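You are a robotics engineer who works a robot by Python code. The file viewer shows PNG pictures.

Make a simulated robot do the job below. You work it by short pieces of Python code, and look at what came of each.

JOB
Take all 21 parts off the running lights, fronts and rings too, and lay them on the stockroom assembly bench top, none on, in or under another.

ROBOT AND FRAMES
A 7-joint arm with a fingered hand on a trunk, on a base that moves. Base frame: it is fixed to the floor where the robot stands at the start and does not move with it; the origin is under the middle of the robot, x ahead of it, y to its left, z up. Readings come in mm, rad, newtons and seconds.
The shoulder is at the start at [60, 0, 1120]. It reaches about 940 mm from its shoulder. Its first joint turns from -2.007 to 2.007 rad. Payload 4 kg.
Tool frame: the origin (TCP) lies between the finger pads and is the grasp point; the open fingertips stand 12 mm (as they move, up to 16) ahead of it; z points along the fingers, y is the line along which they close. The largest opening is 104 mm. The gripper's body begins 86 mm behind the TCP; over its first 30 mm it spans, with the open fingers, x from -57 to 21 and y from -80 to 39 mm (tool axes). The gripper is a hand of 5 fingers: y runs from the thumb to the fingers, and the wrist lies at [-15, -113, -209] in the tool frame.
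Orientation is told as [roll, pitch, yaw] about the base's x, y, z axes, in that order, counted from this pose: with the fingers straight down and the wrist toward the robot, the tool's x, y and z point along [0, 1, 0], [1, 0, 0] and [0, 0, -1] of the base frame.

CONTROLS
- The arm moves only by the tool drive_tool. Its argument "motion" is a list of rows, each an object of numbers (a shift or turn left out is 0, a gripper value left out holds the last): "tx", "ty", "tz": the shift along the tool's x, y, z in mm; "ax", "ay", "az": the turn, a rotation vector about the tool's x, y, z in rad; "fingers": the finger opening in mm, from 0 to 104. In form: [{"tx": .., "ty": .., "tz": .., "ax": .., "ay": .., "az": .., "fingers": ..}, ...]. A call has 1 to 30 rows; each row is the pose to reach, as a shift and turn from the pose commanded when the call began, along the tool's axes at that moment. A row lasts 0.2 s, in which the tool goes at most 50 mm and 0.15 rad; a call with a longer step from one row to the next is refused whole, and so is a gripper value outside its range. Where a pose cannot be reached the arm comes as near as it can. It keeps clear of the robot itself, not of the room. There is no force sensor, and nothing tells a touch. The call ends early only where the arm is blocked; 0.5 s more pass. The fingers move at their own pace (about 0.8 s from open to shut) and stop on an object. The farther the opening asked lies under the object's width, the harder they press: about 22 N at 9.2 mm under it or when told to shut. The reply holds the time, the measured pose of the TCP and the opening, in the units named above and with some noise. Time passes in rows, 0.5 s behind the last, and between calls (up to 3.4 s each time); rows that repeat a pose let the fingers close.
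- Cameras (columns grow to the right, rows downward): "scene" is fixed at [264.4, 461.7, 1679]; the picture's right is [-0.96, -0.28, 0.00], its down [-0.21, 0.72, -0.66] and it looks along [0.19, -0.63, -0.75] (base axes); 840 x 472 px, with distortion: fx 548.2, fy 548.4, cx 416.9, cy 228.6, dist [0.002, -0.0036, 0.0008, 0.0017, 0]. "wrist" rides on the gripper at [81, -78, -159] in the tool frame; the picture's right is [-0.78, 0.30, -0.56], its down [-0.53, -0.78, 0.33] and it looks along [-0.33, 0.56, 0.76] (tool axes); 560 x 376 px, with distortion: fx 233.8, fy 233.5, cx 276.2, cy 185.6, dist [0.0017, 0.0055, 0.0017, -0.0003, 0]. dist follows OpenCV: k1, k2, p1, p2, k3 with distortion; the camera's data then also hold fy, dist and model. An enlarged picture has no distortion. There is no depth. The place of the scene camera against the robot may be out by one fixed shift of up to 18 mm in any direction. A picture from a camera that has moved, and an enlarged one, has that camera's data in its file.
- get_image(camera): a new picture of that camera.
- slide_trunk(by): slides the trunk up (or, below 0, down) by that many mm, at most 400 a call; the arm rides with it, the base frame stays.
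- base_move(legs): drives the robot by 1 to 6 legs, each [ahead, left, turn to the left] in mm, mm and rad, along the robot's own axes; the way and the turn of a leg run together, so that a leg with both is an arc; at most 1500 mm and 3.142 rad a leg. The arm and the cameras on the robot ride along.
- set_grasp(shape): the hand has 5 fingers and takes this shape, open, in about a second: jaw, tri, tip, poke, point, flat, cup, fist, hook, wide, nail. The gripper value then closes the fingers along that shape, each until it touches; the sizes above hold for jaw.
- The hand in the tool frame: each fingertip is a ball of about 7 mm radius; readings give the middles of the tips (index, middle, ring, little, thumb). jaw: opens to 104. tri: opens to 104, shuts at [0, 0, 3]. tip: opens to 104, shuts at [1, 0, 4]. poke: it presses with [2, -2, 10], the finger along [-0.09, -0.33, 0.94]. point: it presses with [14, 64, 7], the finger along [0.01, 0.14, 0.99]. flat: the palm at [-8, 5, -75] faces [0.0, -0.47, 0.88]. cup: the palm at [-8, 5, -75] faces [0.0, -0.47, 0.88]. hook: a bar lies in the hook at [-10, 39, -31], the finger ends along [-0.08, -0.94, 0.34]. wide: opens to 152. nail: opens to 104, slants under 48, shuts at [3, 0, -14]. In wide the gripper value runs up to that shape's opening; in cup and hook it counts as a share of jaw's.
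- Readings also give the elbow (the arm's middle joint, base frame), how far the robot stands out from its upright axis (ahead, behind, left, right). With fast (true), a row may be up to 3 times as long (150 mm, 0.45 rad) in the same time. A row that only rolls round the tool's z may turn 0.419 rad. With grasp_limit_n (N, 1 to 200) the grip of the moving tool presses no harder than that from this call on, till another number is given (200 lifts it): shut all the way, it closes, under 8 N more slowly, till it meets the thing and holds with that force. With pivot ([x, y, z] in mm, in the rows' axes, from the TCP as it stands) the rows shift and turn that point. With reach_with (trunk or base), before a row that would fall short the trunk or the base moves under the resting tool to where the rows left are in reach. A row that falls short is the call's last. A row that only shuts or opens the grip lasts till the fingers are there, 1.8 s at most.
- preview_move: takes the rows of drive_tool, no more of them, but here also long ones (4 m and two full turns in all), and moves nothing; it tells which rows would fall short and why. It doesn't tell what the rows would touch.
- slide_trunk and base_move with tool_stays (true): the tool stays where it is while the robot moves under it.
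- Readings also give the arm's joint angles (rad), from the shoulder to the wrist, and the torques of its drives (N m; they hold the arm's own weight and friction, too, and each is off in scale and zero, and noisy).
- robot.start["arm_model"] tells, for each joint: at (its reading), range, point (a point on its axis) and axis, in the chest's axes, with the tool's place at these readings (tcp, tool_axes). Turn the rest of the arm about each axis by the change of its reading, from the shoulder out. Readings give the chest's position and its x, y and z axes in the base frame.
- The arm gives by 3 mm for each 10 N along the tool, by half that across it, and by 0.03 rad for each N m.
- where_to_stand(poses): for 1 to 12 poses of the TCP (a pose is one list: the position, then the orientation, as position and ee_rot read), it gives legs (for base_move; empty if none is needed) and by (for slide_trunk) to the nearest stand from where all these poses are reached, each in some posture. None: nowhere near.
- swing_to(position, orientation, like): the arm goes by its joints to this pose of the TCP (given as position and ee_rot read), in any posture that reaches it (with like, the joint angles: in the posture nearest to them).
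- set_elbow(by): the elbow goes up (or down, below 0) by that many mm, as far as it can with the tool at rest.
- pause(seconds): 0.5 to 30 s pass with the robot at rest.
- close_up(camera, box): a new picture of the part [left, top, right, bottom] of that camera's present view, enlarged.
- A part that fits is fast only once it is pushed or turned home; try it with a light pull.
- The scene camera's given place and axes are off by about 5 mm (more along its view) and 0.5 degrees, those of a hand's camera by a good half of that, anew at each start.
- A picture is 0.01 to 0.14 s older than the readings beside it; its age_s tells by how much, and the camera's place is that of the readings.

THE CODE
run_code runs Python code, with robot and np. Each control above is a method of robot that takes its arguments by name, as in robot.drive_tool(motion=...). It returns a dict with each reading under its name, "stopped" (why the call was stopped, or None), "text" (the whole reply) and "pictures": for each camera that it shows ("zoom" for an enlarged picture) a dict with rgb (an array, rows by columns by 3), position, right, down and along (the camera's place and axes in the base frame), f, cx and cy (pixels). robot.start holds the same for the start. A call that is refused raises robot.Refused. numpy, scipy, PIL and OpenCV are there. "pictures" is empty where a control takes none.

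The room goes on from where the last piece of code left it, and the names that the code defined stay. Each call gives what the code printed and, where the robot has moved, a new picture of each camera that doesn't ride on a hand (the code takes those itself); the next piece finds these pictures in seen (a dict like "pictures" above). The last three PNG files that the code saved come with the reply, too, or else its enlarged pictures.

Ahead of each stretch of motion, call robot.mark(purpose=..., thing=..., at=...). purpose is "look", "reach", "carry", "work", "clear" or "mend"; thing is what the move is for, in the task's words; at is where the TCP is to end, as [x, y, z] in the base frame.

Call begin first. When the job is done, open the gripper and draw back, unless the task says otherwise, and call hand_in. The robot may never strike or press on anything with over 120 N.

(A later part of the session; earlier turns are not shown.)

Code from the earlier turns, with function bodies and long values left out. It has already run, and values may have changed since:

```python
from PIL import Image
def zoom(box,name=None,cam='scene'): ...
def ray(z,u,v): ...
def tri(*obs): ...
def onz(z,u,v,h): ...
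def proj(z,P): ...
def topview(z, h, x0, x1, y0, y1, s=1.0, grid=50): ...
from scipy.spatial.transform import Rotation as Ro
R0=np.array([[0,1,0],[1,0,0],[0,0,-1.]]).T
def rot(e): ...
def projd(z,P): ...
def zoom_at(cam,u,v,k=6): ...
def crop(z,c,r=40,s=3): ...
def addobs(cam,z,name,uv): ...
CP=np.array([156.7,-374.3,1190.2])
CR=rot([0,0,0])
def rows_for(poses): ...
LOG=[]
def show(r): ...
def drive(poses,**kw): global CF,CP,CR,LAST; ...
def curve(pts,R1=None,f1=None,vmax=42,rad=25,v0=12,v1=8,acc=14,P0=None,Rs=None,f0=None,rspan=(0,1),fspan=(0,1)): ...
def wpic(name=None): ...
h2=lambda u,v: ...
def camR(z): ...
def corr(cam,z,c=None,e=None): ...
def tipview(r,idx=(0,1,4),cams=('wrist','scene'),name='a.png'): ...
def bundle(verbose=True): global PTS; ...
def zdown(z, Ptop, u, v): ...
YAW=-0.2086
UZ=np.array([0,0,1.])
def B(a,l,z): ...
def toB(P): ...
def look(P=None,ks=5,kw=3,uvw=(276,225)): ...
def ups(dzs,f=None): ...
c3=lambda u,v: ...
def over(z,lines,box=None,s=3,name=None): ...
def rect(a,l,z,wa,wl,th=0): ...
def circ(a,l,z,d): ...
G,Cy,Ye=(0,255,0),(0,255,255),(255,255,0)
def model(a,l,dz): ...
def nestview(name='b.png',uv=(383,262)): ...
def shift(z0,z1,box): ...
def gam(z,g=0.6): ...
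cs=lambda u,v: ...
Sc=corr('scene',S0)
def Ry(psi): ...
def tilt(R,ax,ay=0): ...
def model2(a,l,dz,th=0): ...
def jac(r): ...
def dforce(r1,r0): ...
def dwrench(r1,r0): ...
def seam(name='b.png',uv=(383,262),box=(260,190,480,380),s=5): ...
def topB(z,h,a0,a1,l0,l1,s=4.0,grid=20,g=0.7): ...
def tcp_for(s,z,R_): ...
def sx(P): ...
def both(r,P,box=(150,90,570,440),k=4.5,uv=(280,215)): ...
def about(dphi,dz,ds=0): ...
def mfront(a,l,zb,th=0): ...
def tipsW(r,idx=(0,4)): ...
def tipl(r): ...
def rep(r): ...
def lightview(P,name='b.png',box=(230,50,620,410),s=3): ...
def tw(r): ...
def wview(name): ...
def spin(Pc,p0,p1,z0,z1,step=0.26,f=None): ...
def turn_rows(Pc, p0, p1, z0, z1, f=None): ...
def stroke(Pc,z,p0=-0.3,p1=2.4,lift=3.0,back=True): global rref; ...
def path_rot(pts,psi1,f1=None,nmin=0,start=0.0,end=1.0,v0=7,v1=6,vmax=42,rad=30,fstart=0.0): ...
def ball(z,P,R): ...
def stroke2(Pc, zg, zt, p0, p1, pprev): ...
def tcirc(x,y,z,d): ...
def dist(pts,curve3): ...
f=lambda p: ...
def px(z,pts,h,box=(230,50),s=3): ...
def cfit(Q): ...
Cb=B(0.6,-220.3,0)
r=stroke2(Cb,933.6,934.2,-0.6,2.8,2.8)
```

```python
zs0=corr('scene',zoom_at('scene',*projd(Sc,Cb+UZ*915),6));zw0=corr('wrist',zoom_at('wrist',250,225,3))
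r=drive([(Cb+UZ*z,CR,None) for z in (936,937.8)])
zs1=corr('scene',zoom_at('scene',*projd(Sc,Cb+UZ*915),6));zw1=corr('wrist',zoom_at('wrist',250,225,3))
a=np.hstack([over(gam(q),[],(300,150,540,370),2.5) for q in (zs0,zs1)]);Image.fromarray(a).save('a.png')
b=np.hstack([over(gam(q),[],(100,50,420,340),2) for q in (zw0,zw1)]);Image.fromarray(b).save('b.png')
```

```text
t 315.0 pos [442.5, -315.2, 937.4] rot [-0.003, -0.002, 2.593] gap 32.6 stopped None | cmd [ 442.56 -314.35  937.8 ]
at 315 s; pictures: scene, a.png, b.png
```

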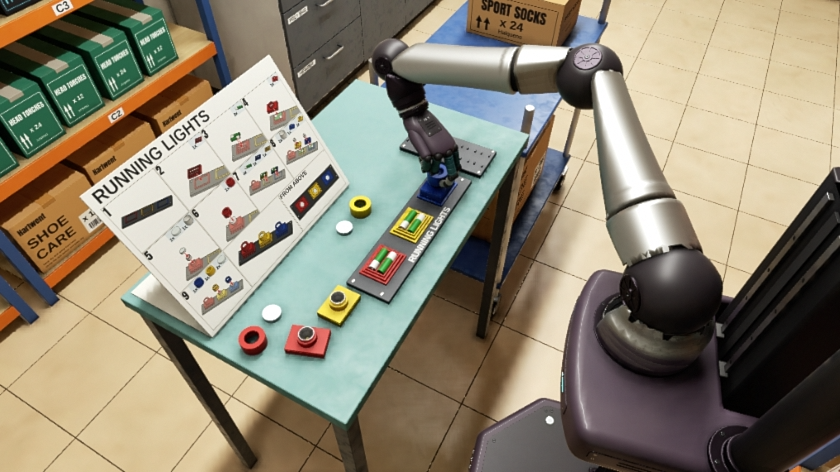

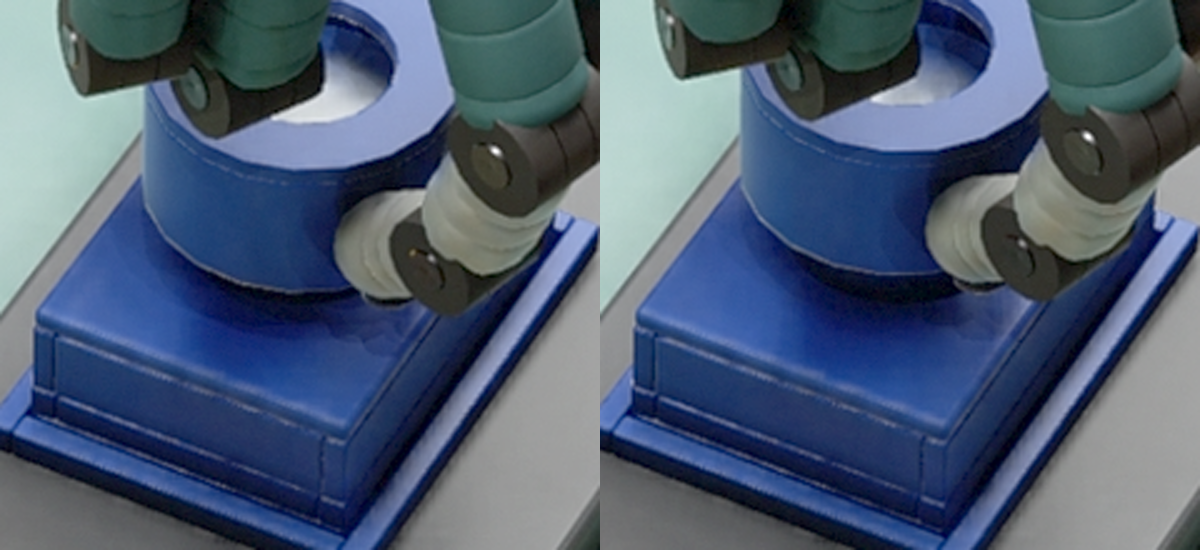

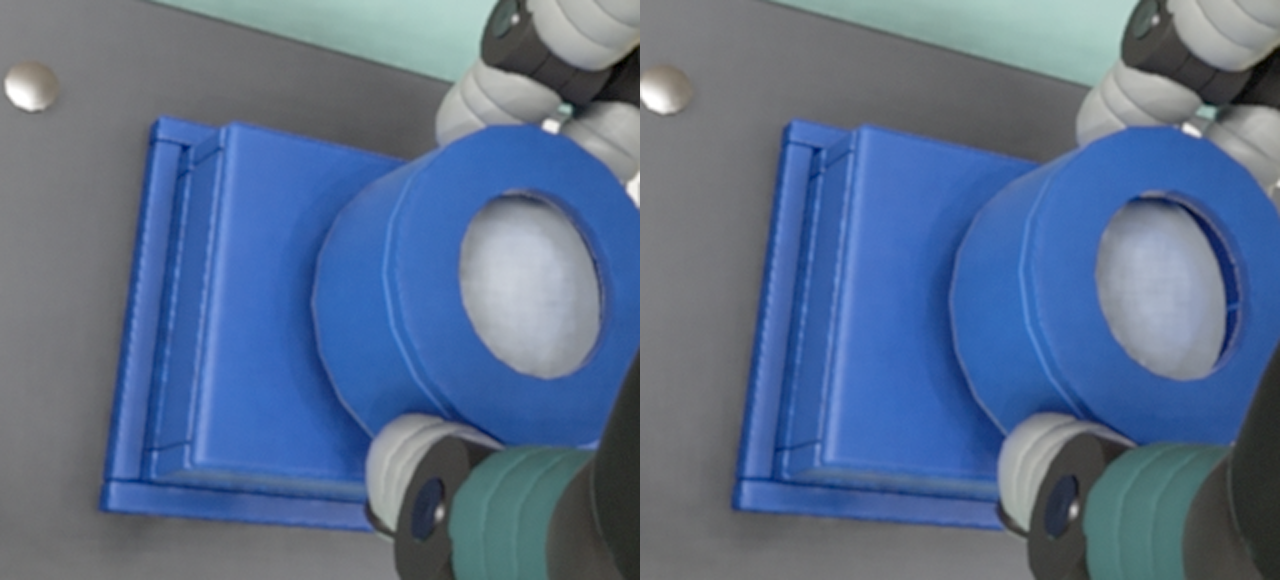

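```python
Pt=B(205,-215,0)
robot.mark(purpose='carry',thing='blue ring',at=list(Pt+UZ*893.8))
up=ups([4,10,17,24])
P0_=CP.copy();CP=up[-1][0].copy()
rest=path_rot([B(20,-220,972),Pt+UZ*950,Pt+UZ*893.8],0.3,None,end=0.85,v0=10,v1=4,rad=35)
CP=P0_
print(len(up)+len(rest));print(robot.preview_move(motion=rows_for(up+rest))['text'])
r=drive(up+rest);print(r['fingertips'])
w,s=look()
z=corr('scene',zoom_at('scene',*projd(Sc,B(0.7,-220.3,920)),6))
over(gam(z),[(circ(0.5,-220.3,935.6,32.3),G),(rect(0.5,-220.3,913.8,47.5,65),G)],(270,90,570,380),4,'c.png')
```

```text
27
every row is in reach
fingertips at the last pose, as now bent (base frame): [[666.0, -341.0, 890.0], [668.0, -358.0, 890.0], [641.0, -377.0, 960.0], [641.0, -389.0, 964.0], [616.0, -353.0, 891.0]]
t 320.6 pos [643.3, -352.9, 893.9] rot [0.003, 0.0, 0.094] gap 32.6 stopped None | cmd [ 643.63 -351.49  893.8 ]
[[9.1, 22.8, 3.8], [-8.8, 24.4, 3.8], [-24.5, -4.5, -65.4], [-36.9, -5.9, -70.0], [0.7, -26.3, 2.4]]
at 321 s; pictures: scene, a.png, b.png, c.png
```

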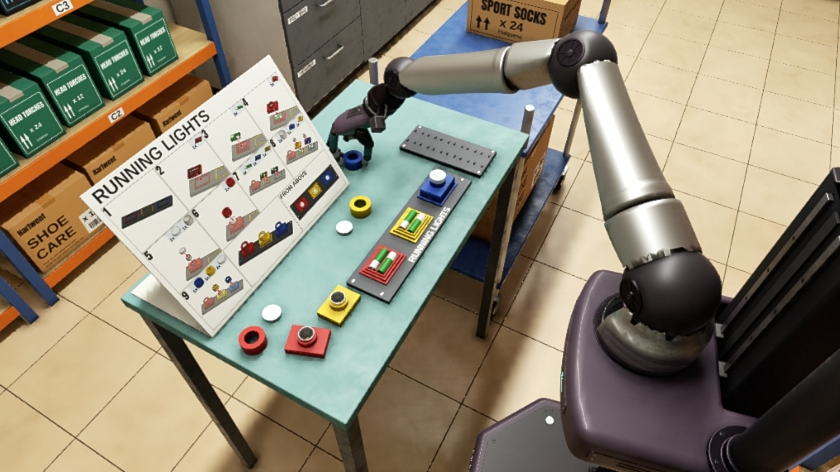

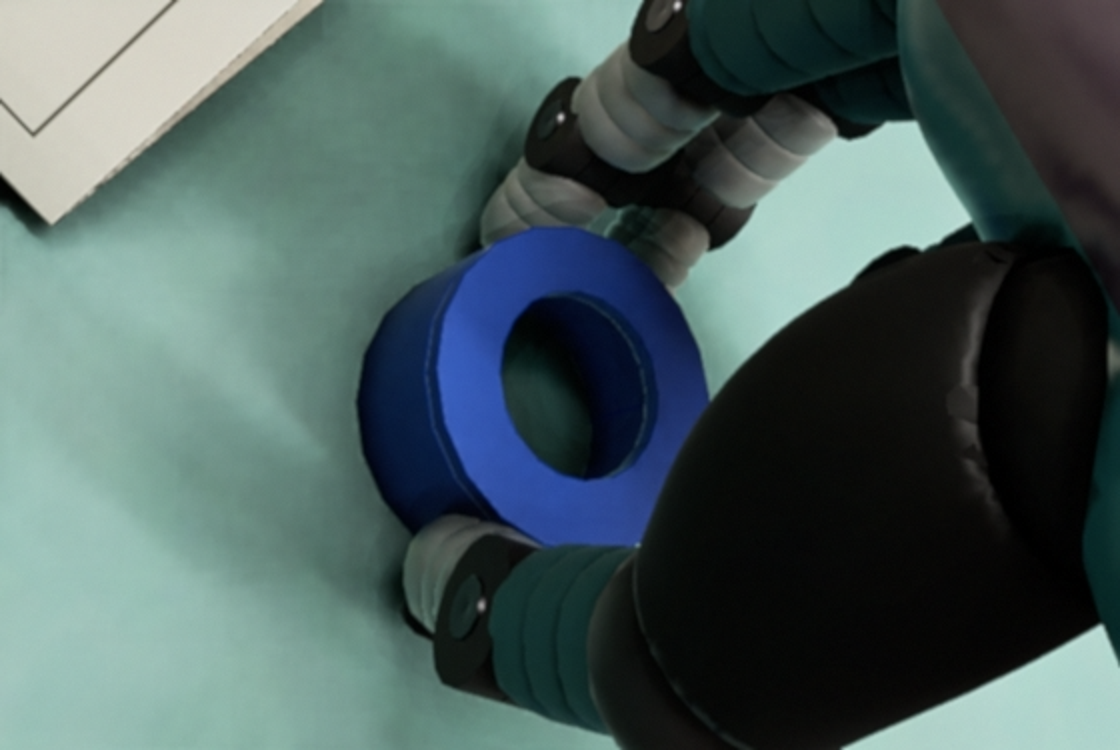

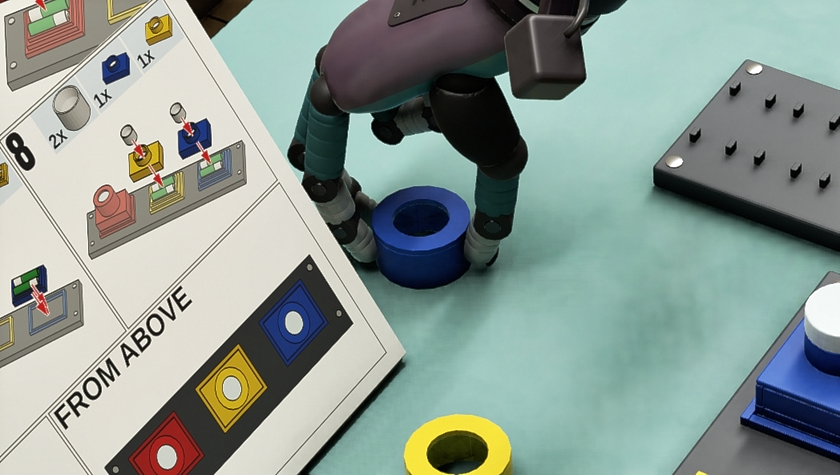

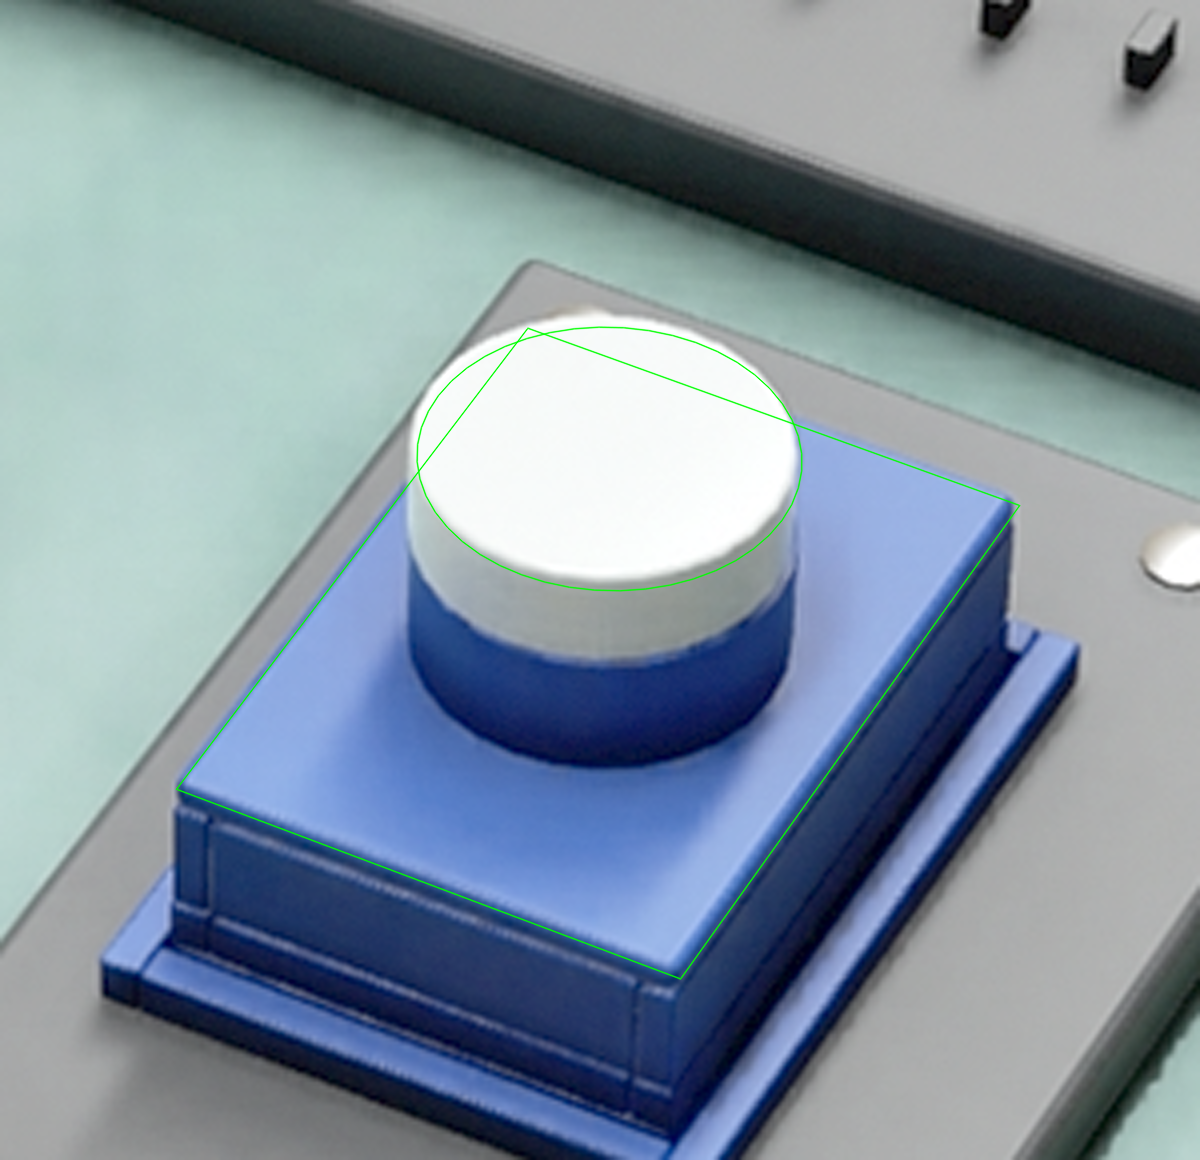

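```python
robot.mark(purpose='clear',thing='blue ring',at=list(CP+UZ*30))
r=drive([(CP,CR,54)])
Pl=B(1.0,-220.6,0)
robot.mark(purpose='reach',thing='blue lens',at=list(Pl+UZ*934.8))
r=drive(path_rot([Pt+UZ*940,B(110,-218,962),Pl+UZ*962,Pl+UZ*934.8],0.0,45,start=0.25,end=0.8,v0=10,v1=5,rad=22,fstart=0.4))
w,s=look(kw=4)
```

```text
t 322.9 pos [642.9, -351.9, 895.3] rot [0.003, 0.0, 0.096] gap 54.1 stopped None | cmd [ 643.63 -351.49  893.8 ]
t 325.5 pos [441.5, -314.9, 936.1] rot [0.003, 0.004, -0.205] gap 45.3 stopped None | cmd [ 442.89 -314.72  934.8 ]
at 326 s; pictures: scene, a.png, b.png
```

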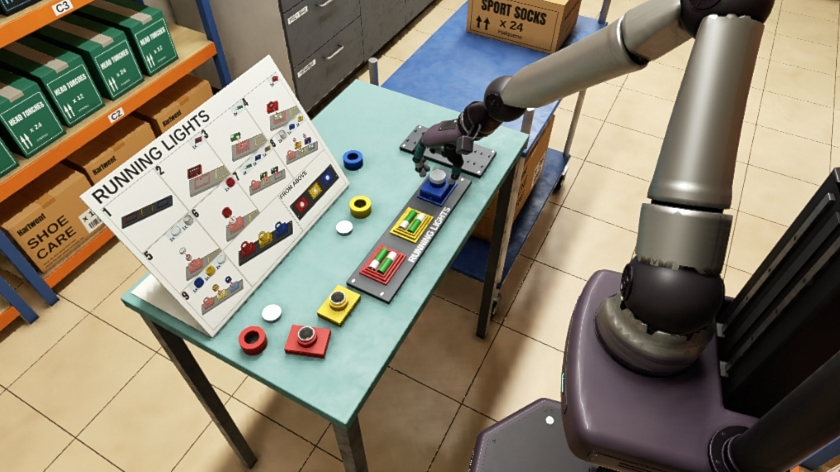

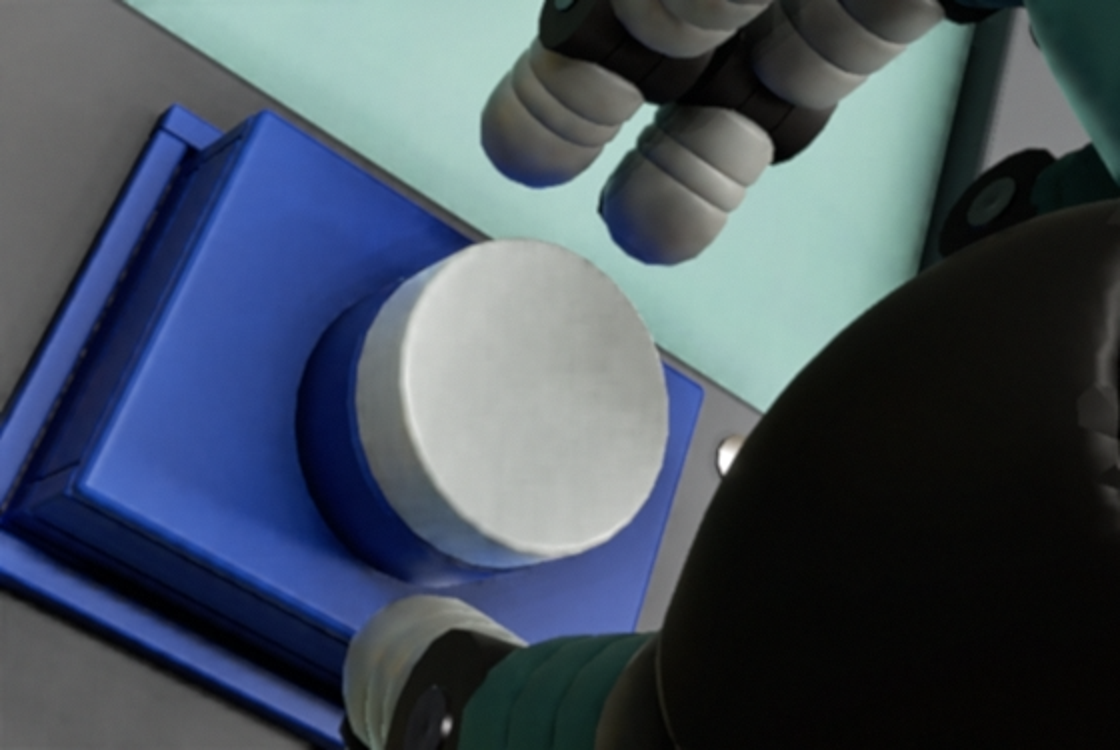

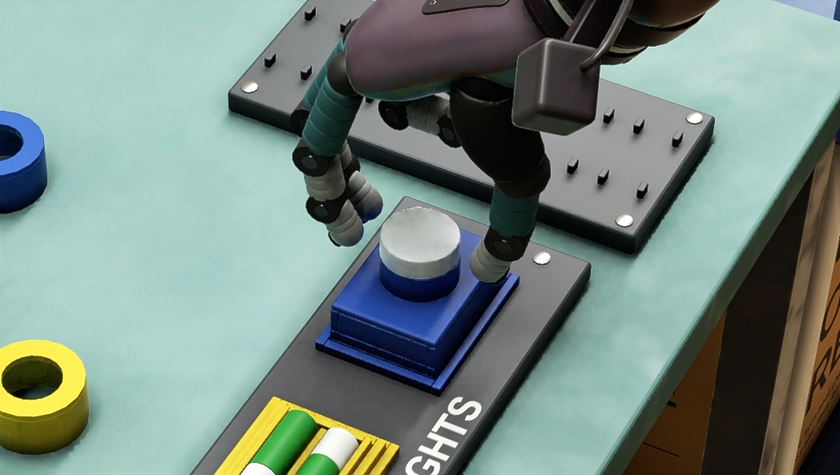

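```python
r=drive([(CP-UZ*0.5,CR,0),(CP-UZ*0.5,CR,0)],grasp_limit_n=8);print(r['fingertips'])
Pt=B(205,-278,0)
robot.mark(purpose='carry',thing='blue lens',at=list(Pt+UZ*892.8))
r=drive(ups([2,6,13,22]));print(r['fingertips'])
w,s=look(kw=4)
```

```text
t 327.2 pos [441.7, -315.1, 936.3] rot [0.003, 0.004, -0.205] gap 28.7 stopped None | cmd [ 442.89 -314.72  934.3 ]
[[9.0, 19.2, 3.6], [-9.0, 21.2, 3.8], [-24.4, -7.3, -58.9], [-36.4, -7.7, -64.7], [1.0, -21.7, 2.3]]
t 328.5 pos [441.6, -314.1, 958.9] rot [0.001, 0.004, -0.205] gap 27.3 stopped None | cmd [ 442.89 -314.72  956.3 ]
[[8.8, 19.5, 3.4], [-8.6, 20.2, 4.2], [-24.8, -5.0, -66.5], [-36.6, -5.2, -71.1], [0.1, -21.3, 3.0]]
at 329 s; pictures: scene, a.png, b.png
```

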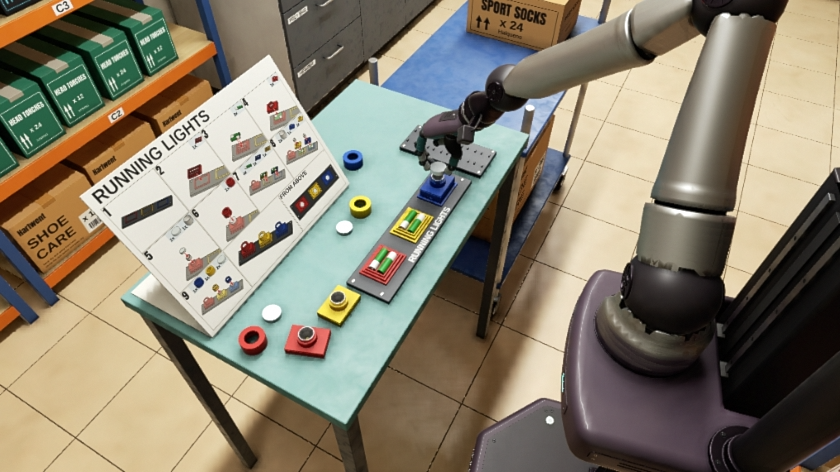

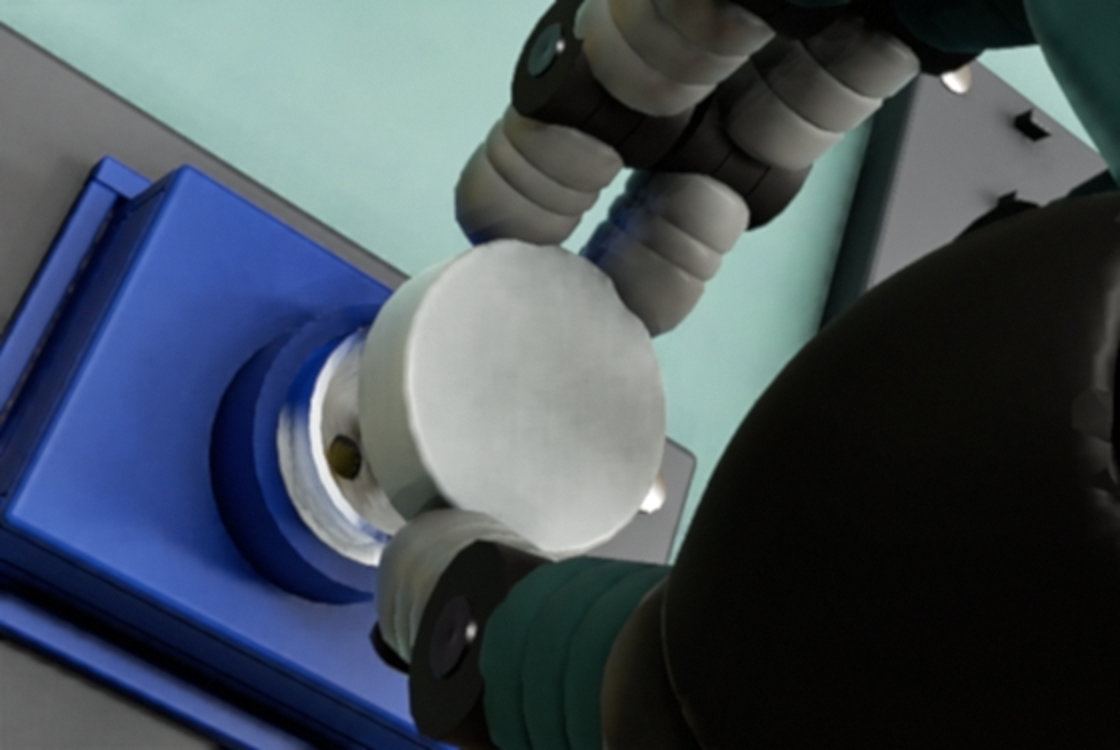

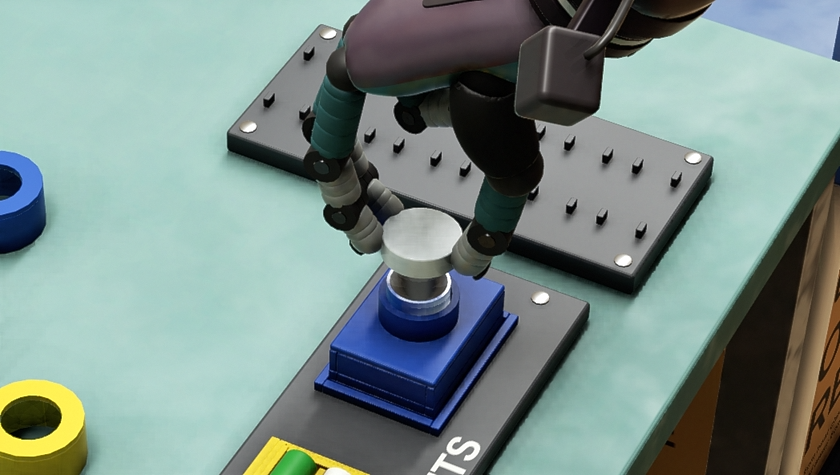

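```python
r=drive(curve([B(35,-230,961),Pt+UZ*945,Pt+UZ*892.6],rad=35,v0=10,v1=4))
w,s=look(kw=4)
for i,(P,R,q) in enumerate(LOG):
    b=toB(P)
    if abs(b[1])<10 and abs(b[0])<10 and b[2]<925:
        print(i,b.round(1),round(Ro.from_matrix(R@R0.T).as_euler('xyz')[2]-YAW,3),'meas',toB(q['position']).round(1),round(q['ee_rot'][2]-YAW,3),q['finger_gap'],q['joint torques'][6],[t[:2] for t in (q['fingertips'][0],q['fingertips'][1],q['fingertips'][4])])
```

```text
t 331.0 pos [629.9, -414.2, 893.4] rot [0.0, -0.001, -0.208] gap 27.3 stopped None | cmd [ 630.58 -413.13  892.6 ]
14 [  0.5  -0.  924.5] 1.1 meas [ -0.3  -0.3 926.5] 1.102 48.8 0.09 [[8.8, 30.8], [-8.7, 31.6], [0.6, -32.6]]
16 [  0.5  -0.  914. ] 1.1 meas [  0.4   0.4 925.6] 1.101 33.7 -0.17 [[9.0, 22.8], [-8.8, 24.6], [-0.7, -26.2]]
17 [  0.5  -0.  914. ] 1.1 meas [ -0.1   0.1 924.3] 1.101 43.0 -0.2 [[9.7, 26.0], [-9.0, 28.0], [0.8, -26.5]]
18 [  0.5  -0.  914. ] 1.1 meas [  1.4   2.4 926.3] 1.098 33.9 -0.46 [[10.1, 22.4], [-8.2, 24.1], [1.5, -29.1]]
21 [  0.5  -0.  913. ] 0.2 meas [ -0.2   0.3 912.9] 0.2 68.8 0.11 [[7.5, 40.8], [-9.0, 40.8], [0.0, -42.1]]
22 [  0.5  -0.  912.3] 0.2 meas [  1.9   0.5 912.2] 0.2 45.3 0.11 [[9.4, 29.9], [-9.2, 26.4], [0.1, -31.3]]
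23 [  0.5  -0.  912.3] 0.4 meas [  2.2  -1.9 913.8] 0.378 39.7 -0.3 [[6.7, 31.0], [-10.1, 24.0], [5.7, -30.2]]
24 [  0.5  -0.  917.3] 0.53 meas [  1.5  -2.7 914.3] 0.491 40.6 -0.74 [[7.5, 33.5], [-10.1, 24.0], [5.7, -30.2]]
25 [  0.5  -0.  920.3] 0.53 meas [  1.   -3.4 915.2] 0.488 40.0 -0.59 [[7.6, 34.1], [-9.3, 25.2], [5.7, -30.2]]
26 [  0.5  -0.  916.8] 0.3 meas [  0.7  -0.9 914.4] 0.278 38.9 -0.4 [[10.7, 31.1], [-6.9, 26.3], [-1.6, -29.9]]
27 [  0.5  -0.  920.8] 0.18 meas [  2.3  -1.5 921.9] 0.18 38.9 0.12 [[10.0, 28.5], [-8.2, 26.2], [-6.2, -31.5]]
at 331 s; pictures: scene, a.png, b.png
```

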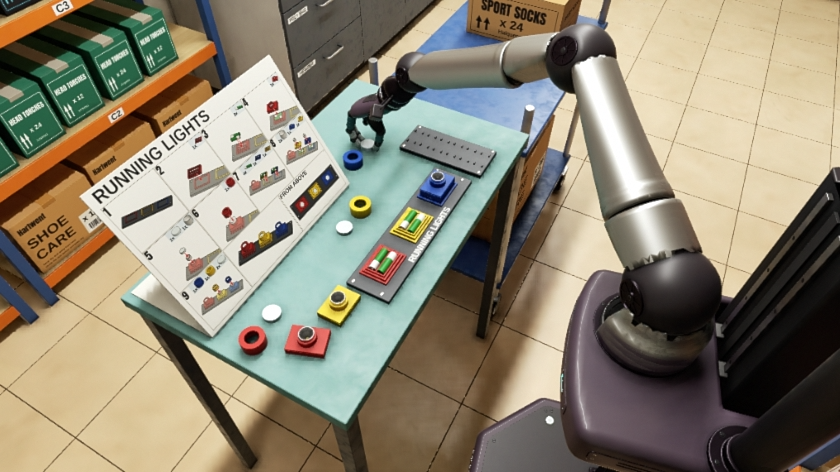

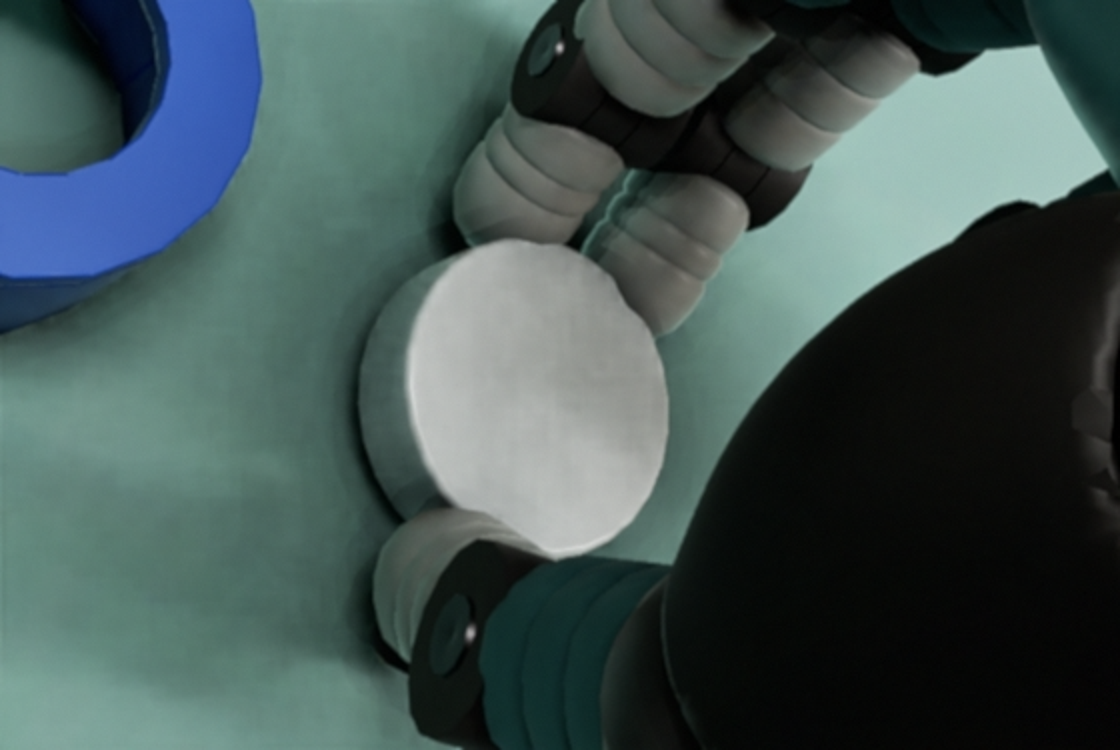

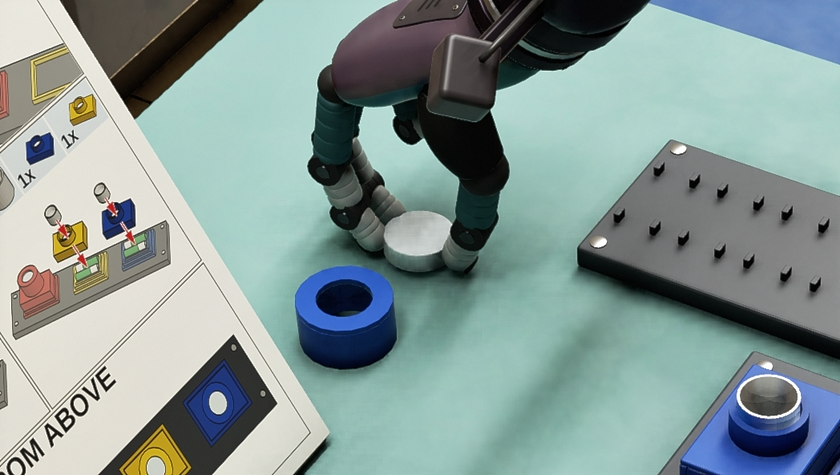

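```python
robot.mark(purpose='clear',thing='blue lens',at=list(CP+UZ*30))
r=drive([(CP,CR,42)])
Cb=B(0.9,-220.4,0)
robot.mark(purpose='reach',thing='blue front',at=list(Cb+UZ*911.5))
r=drive(path_rot([Pt+UZ*938,B(110,-245,958),Cb+UZ*958,Cb+UZ*911.5],0.1,68,start=0.25,end=0.8,v0=10,v1=5,rad=22,fstart=0.35))
w,s=look()
```

```text
t 332.5 pos [629.6, -414.3, 893.2] rot [0.0, 0.001, -0.208] gap 42.5 stopped None | cmd [ 630.58 -413.13  892.6 ]
t 335.0 pos [442.0, -313.2, 912.6] rot [0.002, 0.003, -0.106] gap 67.6 stopped None | cmd [ 442.84 -314.51  911.5 ]
at 335 s; pictures: scene, a.png, b.png
```

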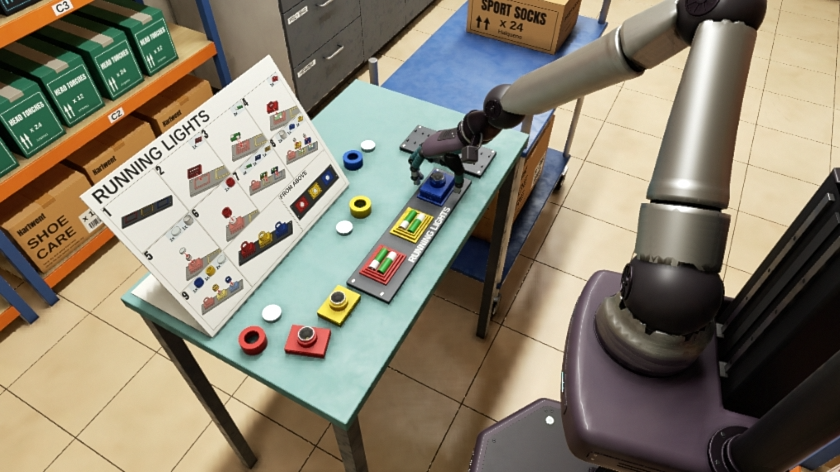

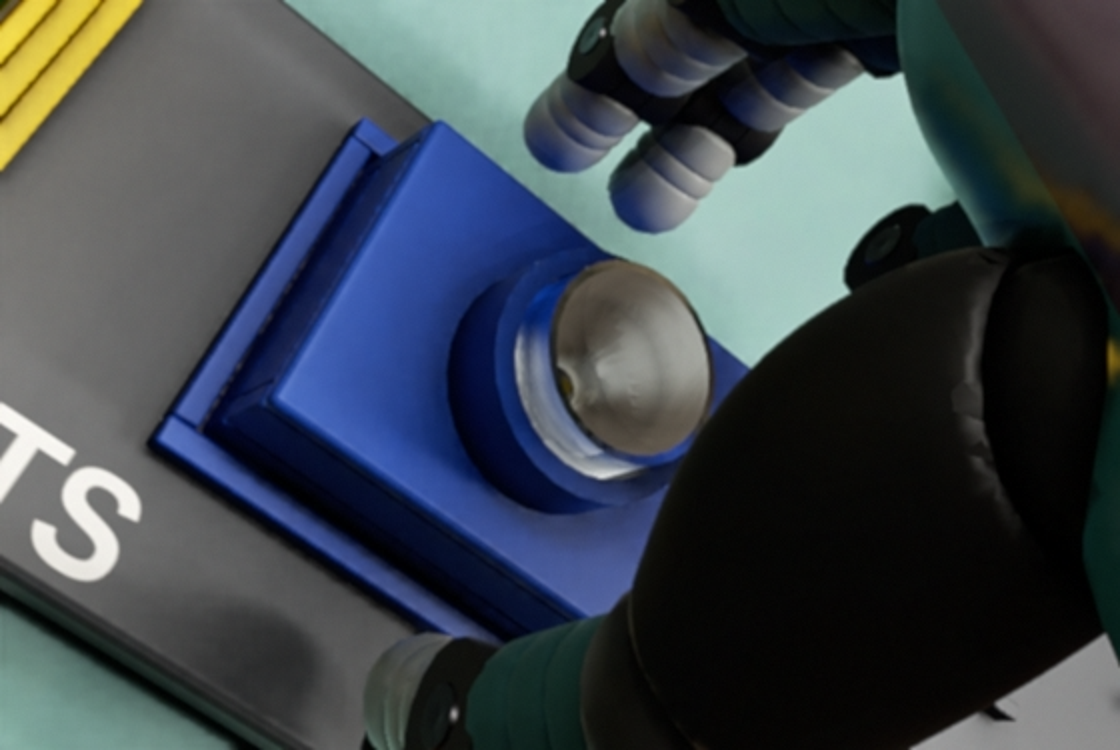

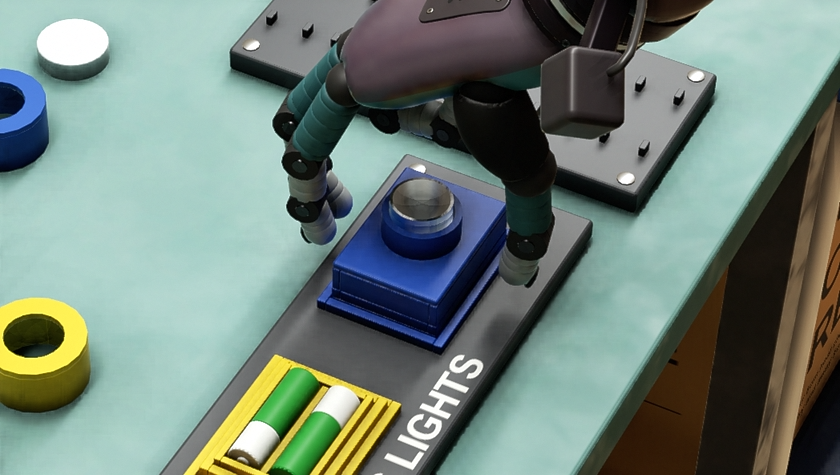

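```python
robot.mark(purpose='work',thing='blue front',at=list(Cb+UZ*915))
r=drive([(CP,CR,0)],grasp_limit_n=200);rref=r;tw(r)
zs0=corr('scene',zoom_at('scene',*projd(Sc,Cb+UZ*910),6))
r=drive([(Cb+UZ*z,Ry(p),None) for z,p in ((911.5,0.18),(911.5,0.26),(912.5,0.33),(914,0.39),(915.5,0.43))]);tw(r);rep(r);print(r['fingertips'])
zs1=corr('scene',zoom_at('scene',*projd(Sc,Cb+UZ*910),6))
w,s=look()
a=np.hstack([over(gam(q),[],(300,130,540,370),2.5) for q in (zs0,zs1)]);Image.fromarray(a).save('b.png')
```

```text
t 336.8 pos [442.4, -313.7, 912.3] rot [0.001, 0.004, -0.109] gap 39.4 stopped None | cmd [ 442.84 -314.51  911.5 ]
   dpsi -0.0004 j7 0.07 tips x 8.2 0.9
t 338.5 pos [442.9, -315.2, 914.1] rot [-0.003, 0.002, 0.197] gap 39.5 stopped None | cmd [ 442.84 -314.51  915.5 ]
   dpsi -0.0244 j7 -0.41 tips x 6.8 7.1
  at [   1.1  -221.06  914.1 ] cmd [   0.9 -220.4  915.5] F [-5.02  2.73 11.11  0.88]
[[6.8, 30.3, 3.9], [-9.0, 25.2, 4.6], [-25.1, -4.0, -65.1], [-37.0, -6.3, -71.0], [7.1, -28.8, 3.0]]
at 338 s; pictures: scene, a.png, b.png
```

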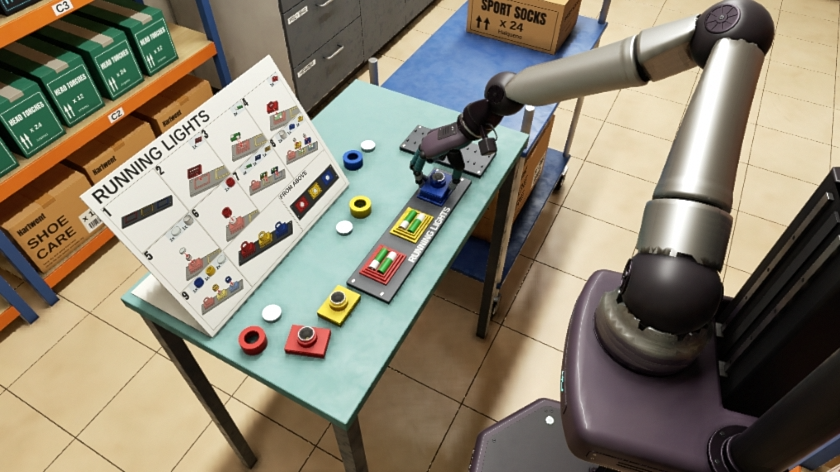

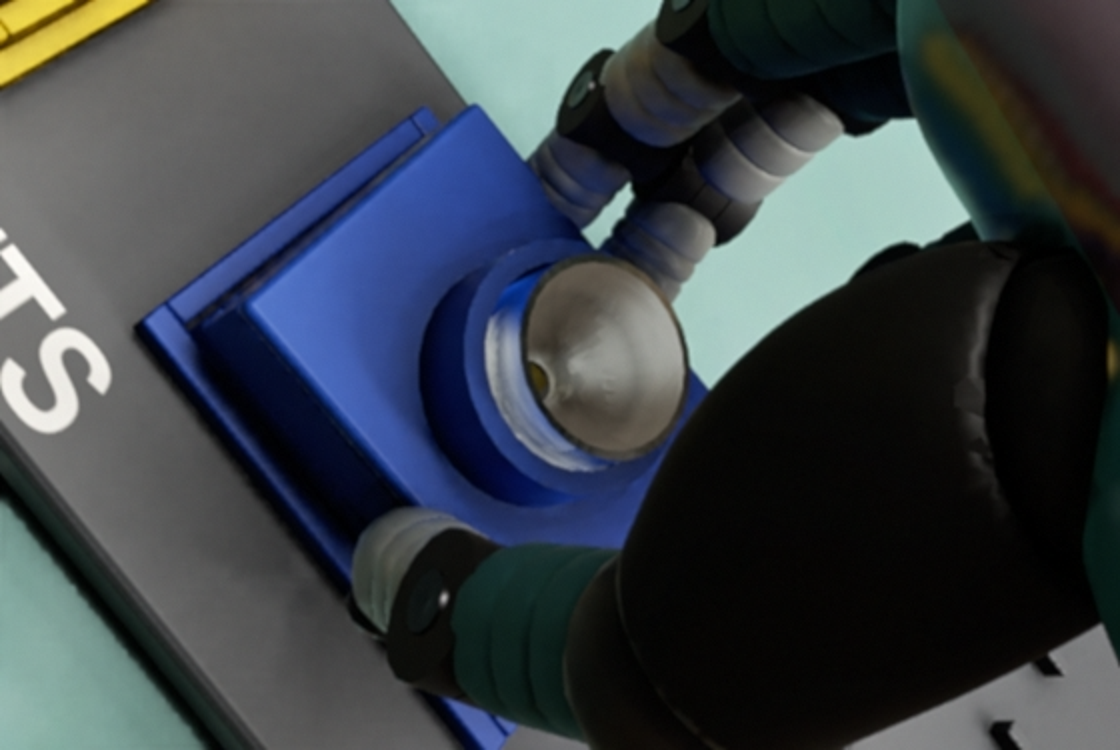

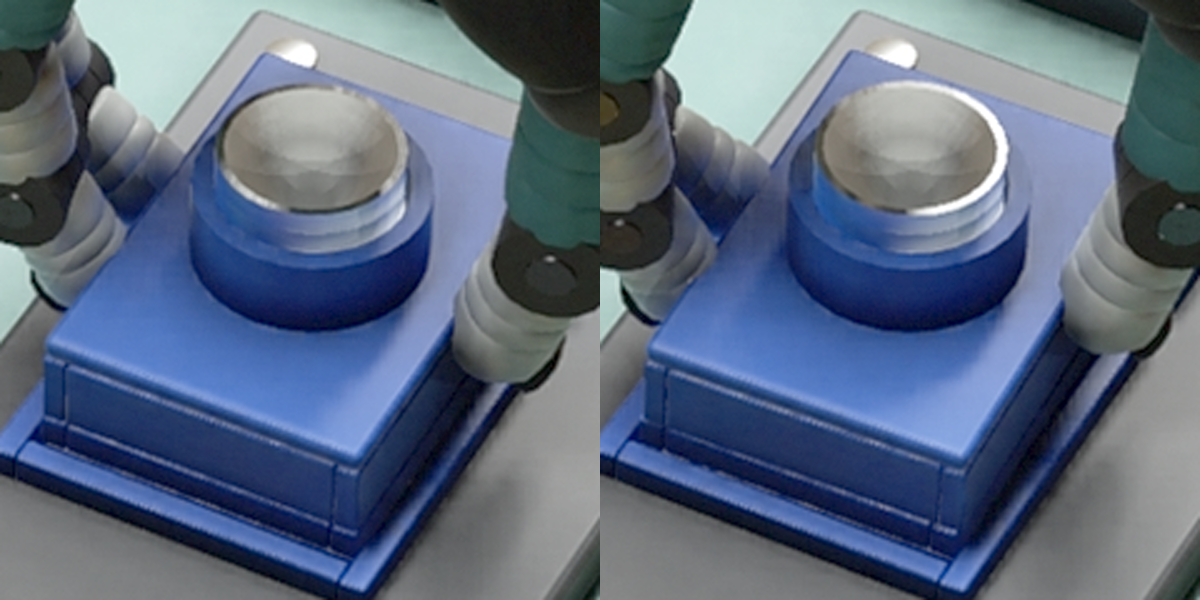

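```python
r=drive([(Cb+UZ*z,Ry(p),None) for z,p in ((917,0.48),(919,0.53))]);tw(r);rep(r);print(r['fingertips'])
zs2=corr('scene',zoom_at('scene',*projd(Sc,Cb+UZ*910),6))
w,s=look()
a=np.hstack([over(gam(q),[],(300,130,540,370),2.5) for q in (zs1,zs2)]);Image.fromarray(a).save('b.png')
```

```text
t 339.4 pos [443.6, -317.5, 916.2] rot [-0.002, 0.002, 0.285] gap 40.1 stopped None | cmd [ 442.84 -314.51  919.  ]
   dpsi -0.0364 j7 -0.71 tips x 5.4 6.6
  at [   2.27 -223.17  916.2 ] cmd [   0.9 -220.4  919. ] F [-6.01  4.   16.69  1.41]
[[5.4, 32.2, 4.8], [-9.9, 24.9, 3.7], [-25.1, -4.0, -65.1], [-37.0, -6.3, -71.0], [6.6, -30.1, 2.3]]
at 339 s; pictures: scene, a.png, b.png
```

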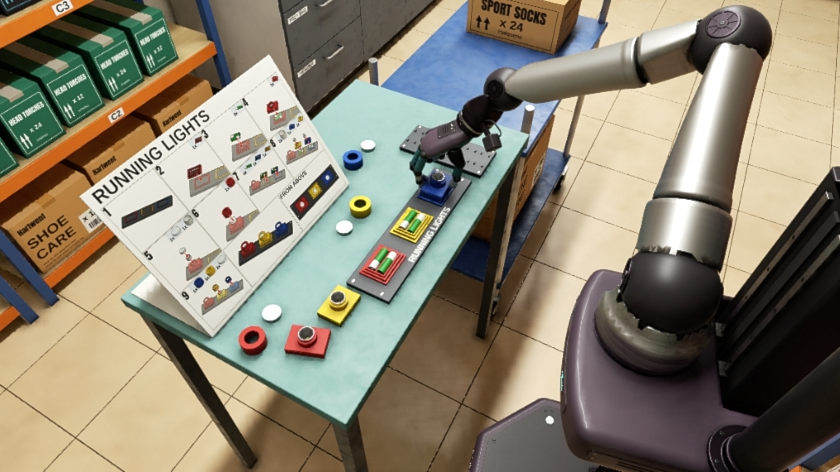

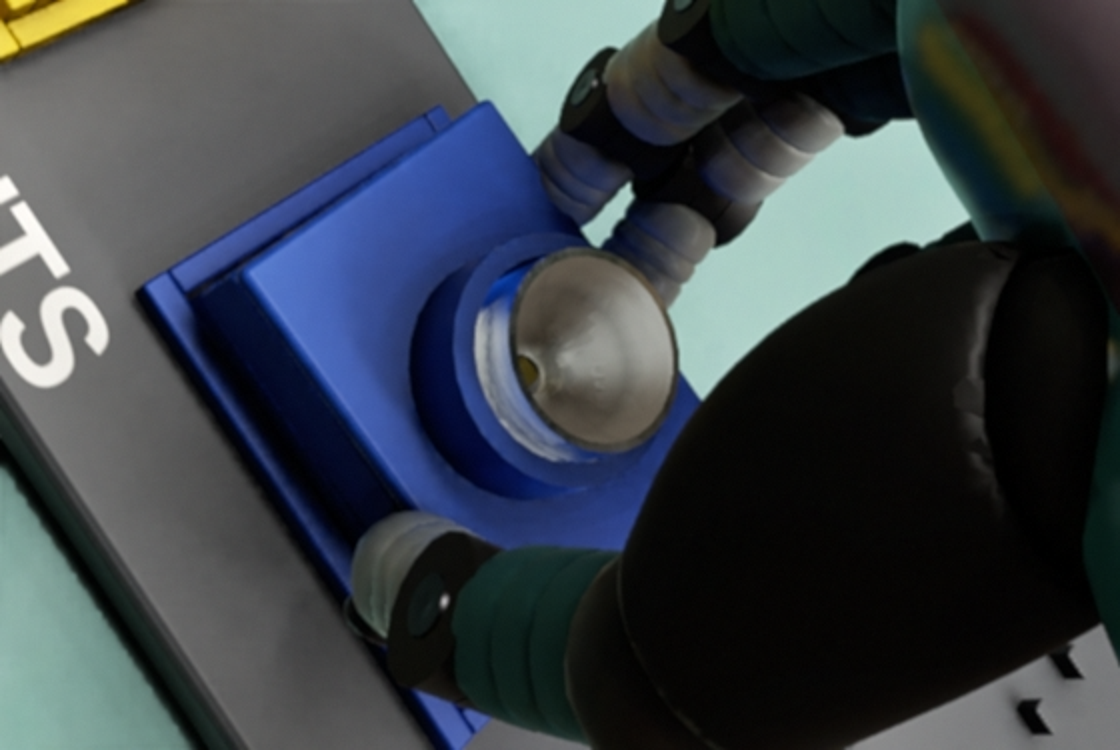

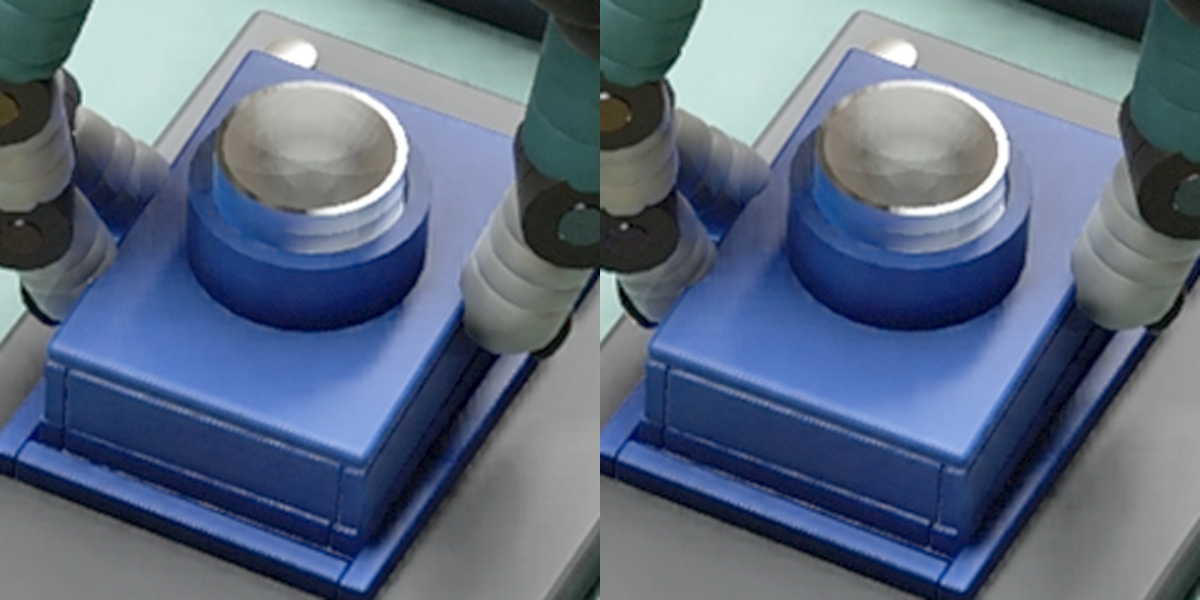

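```python
r=drive([(Cb+UZ*z,Ry(p),None) for z,p in ((916.5,0.45),(915.5,0.33),(915.5,0.22),(917,0.16),(919,0.14))]);tw(r);rep(r);print(r['fingertips'])
zs3=corr('scene',zoom_at('scene',*projd(Sc,Cb+UZ*910),6))
w,s=look()
a=np.hstack([over(gam(q),[],(300,130,540,370),2.5) for q in (zs0,zs3)]);Image.fromarray(a).save('b.png')
```

```text
t 341.0 pos [443.2, -313.4, 918.3] rot [0.0, 0.005, -0.082] gap 37.9 stopped None | cmd [ 442.84 -314.51  919.  ]
   dpsi -0.0134 j7 -0.19 tips x 11.5 -7.6
  at [   1.02 -219.24  918.3 ] cmd [   0.9 -220.4  919. ] F [-0.9  -0.33  7.01  0.37]
[[11.5, 28.1, 4.6], [-7.7, 27.7, 4.6], [-25.1, -4.0, -65.1], [-37.0, -6.3, -71.0], [-7.6, -30.3, 1.5]]
at 341 s; pictures: scene, a.png, b.png
```

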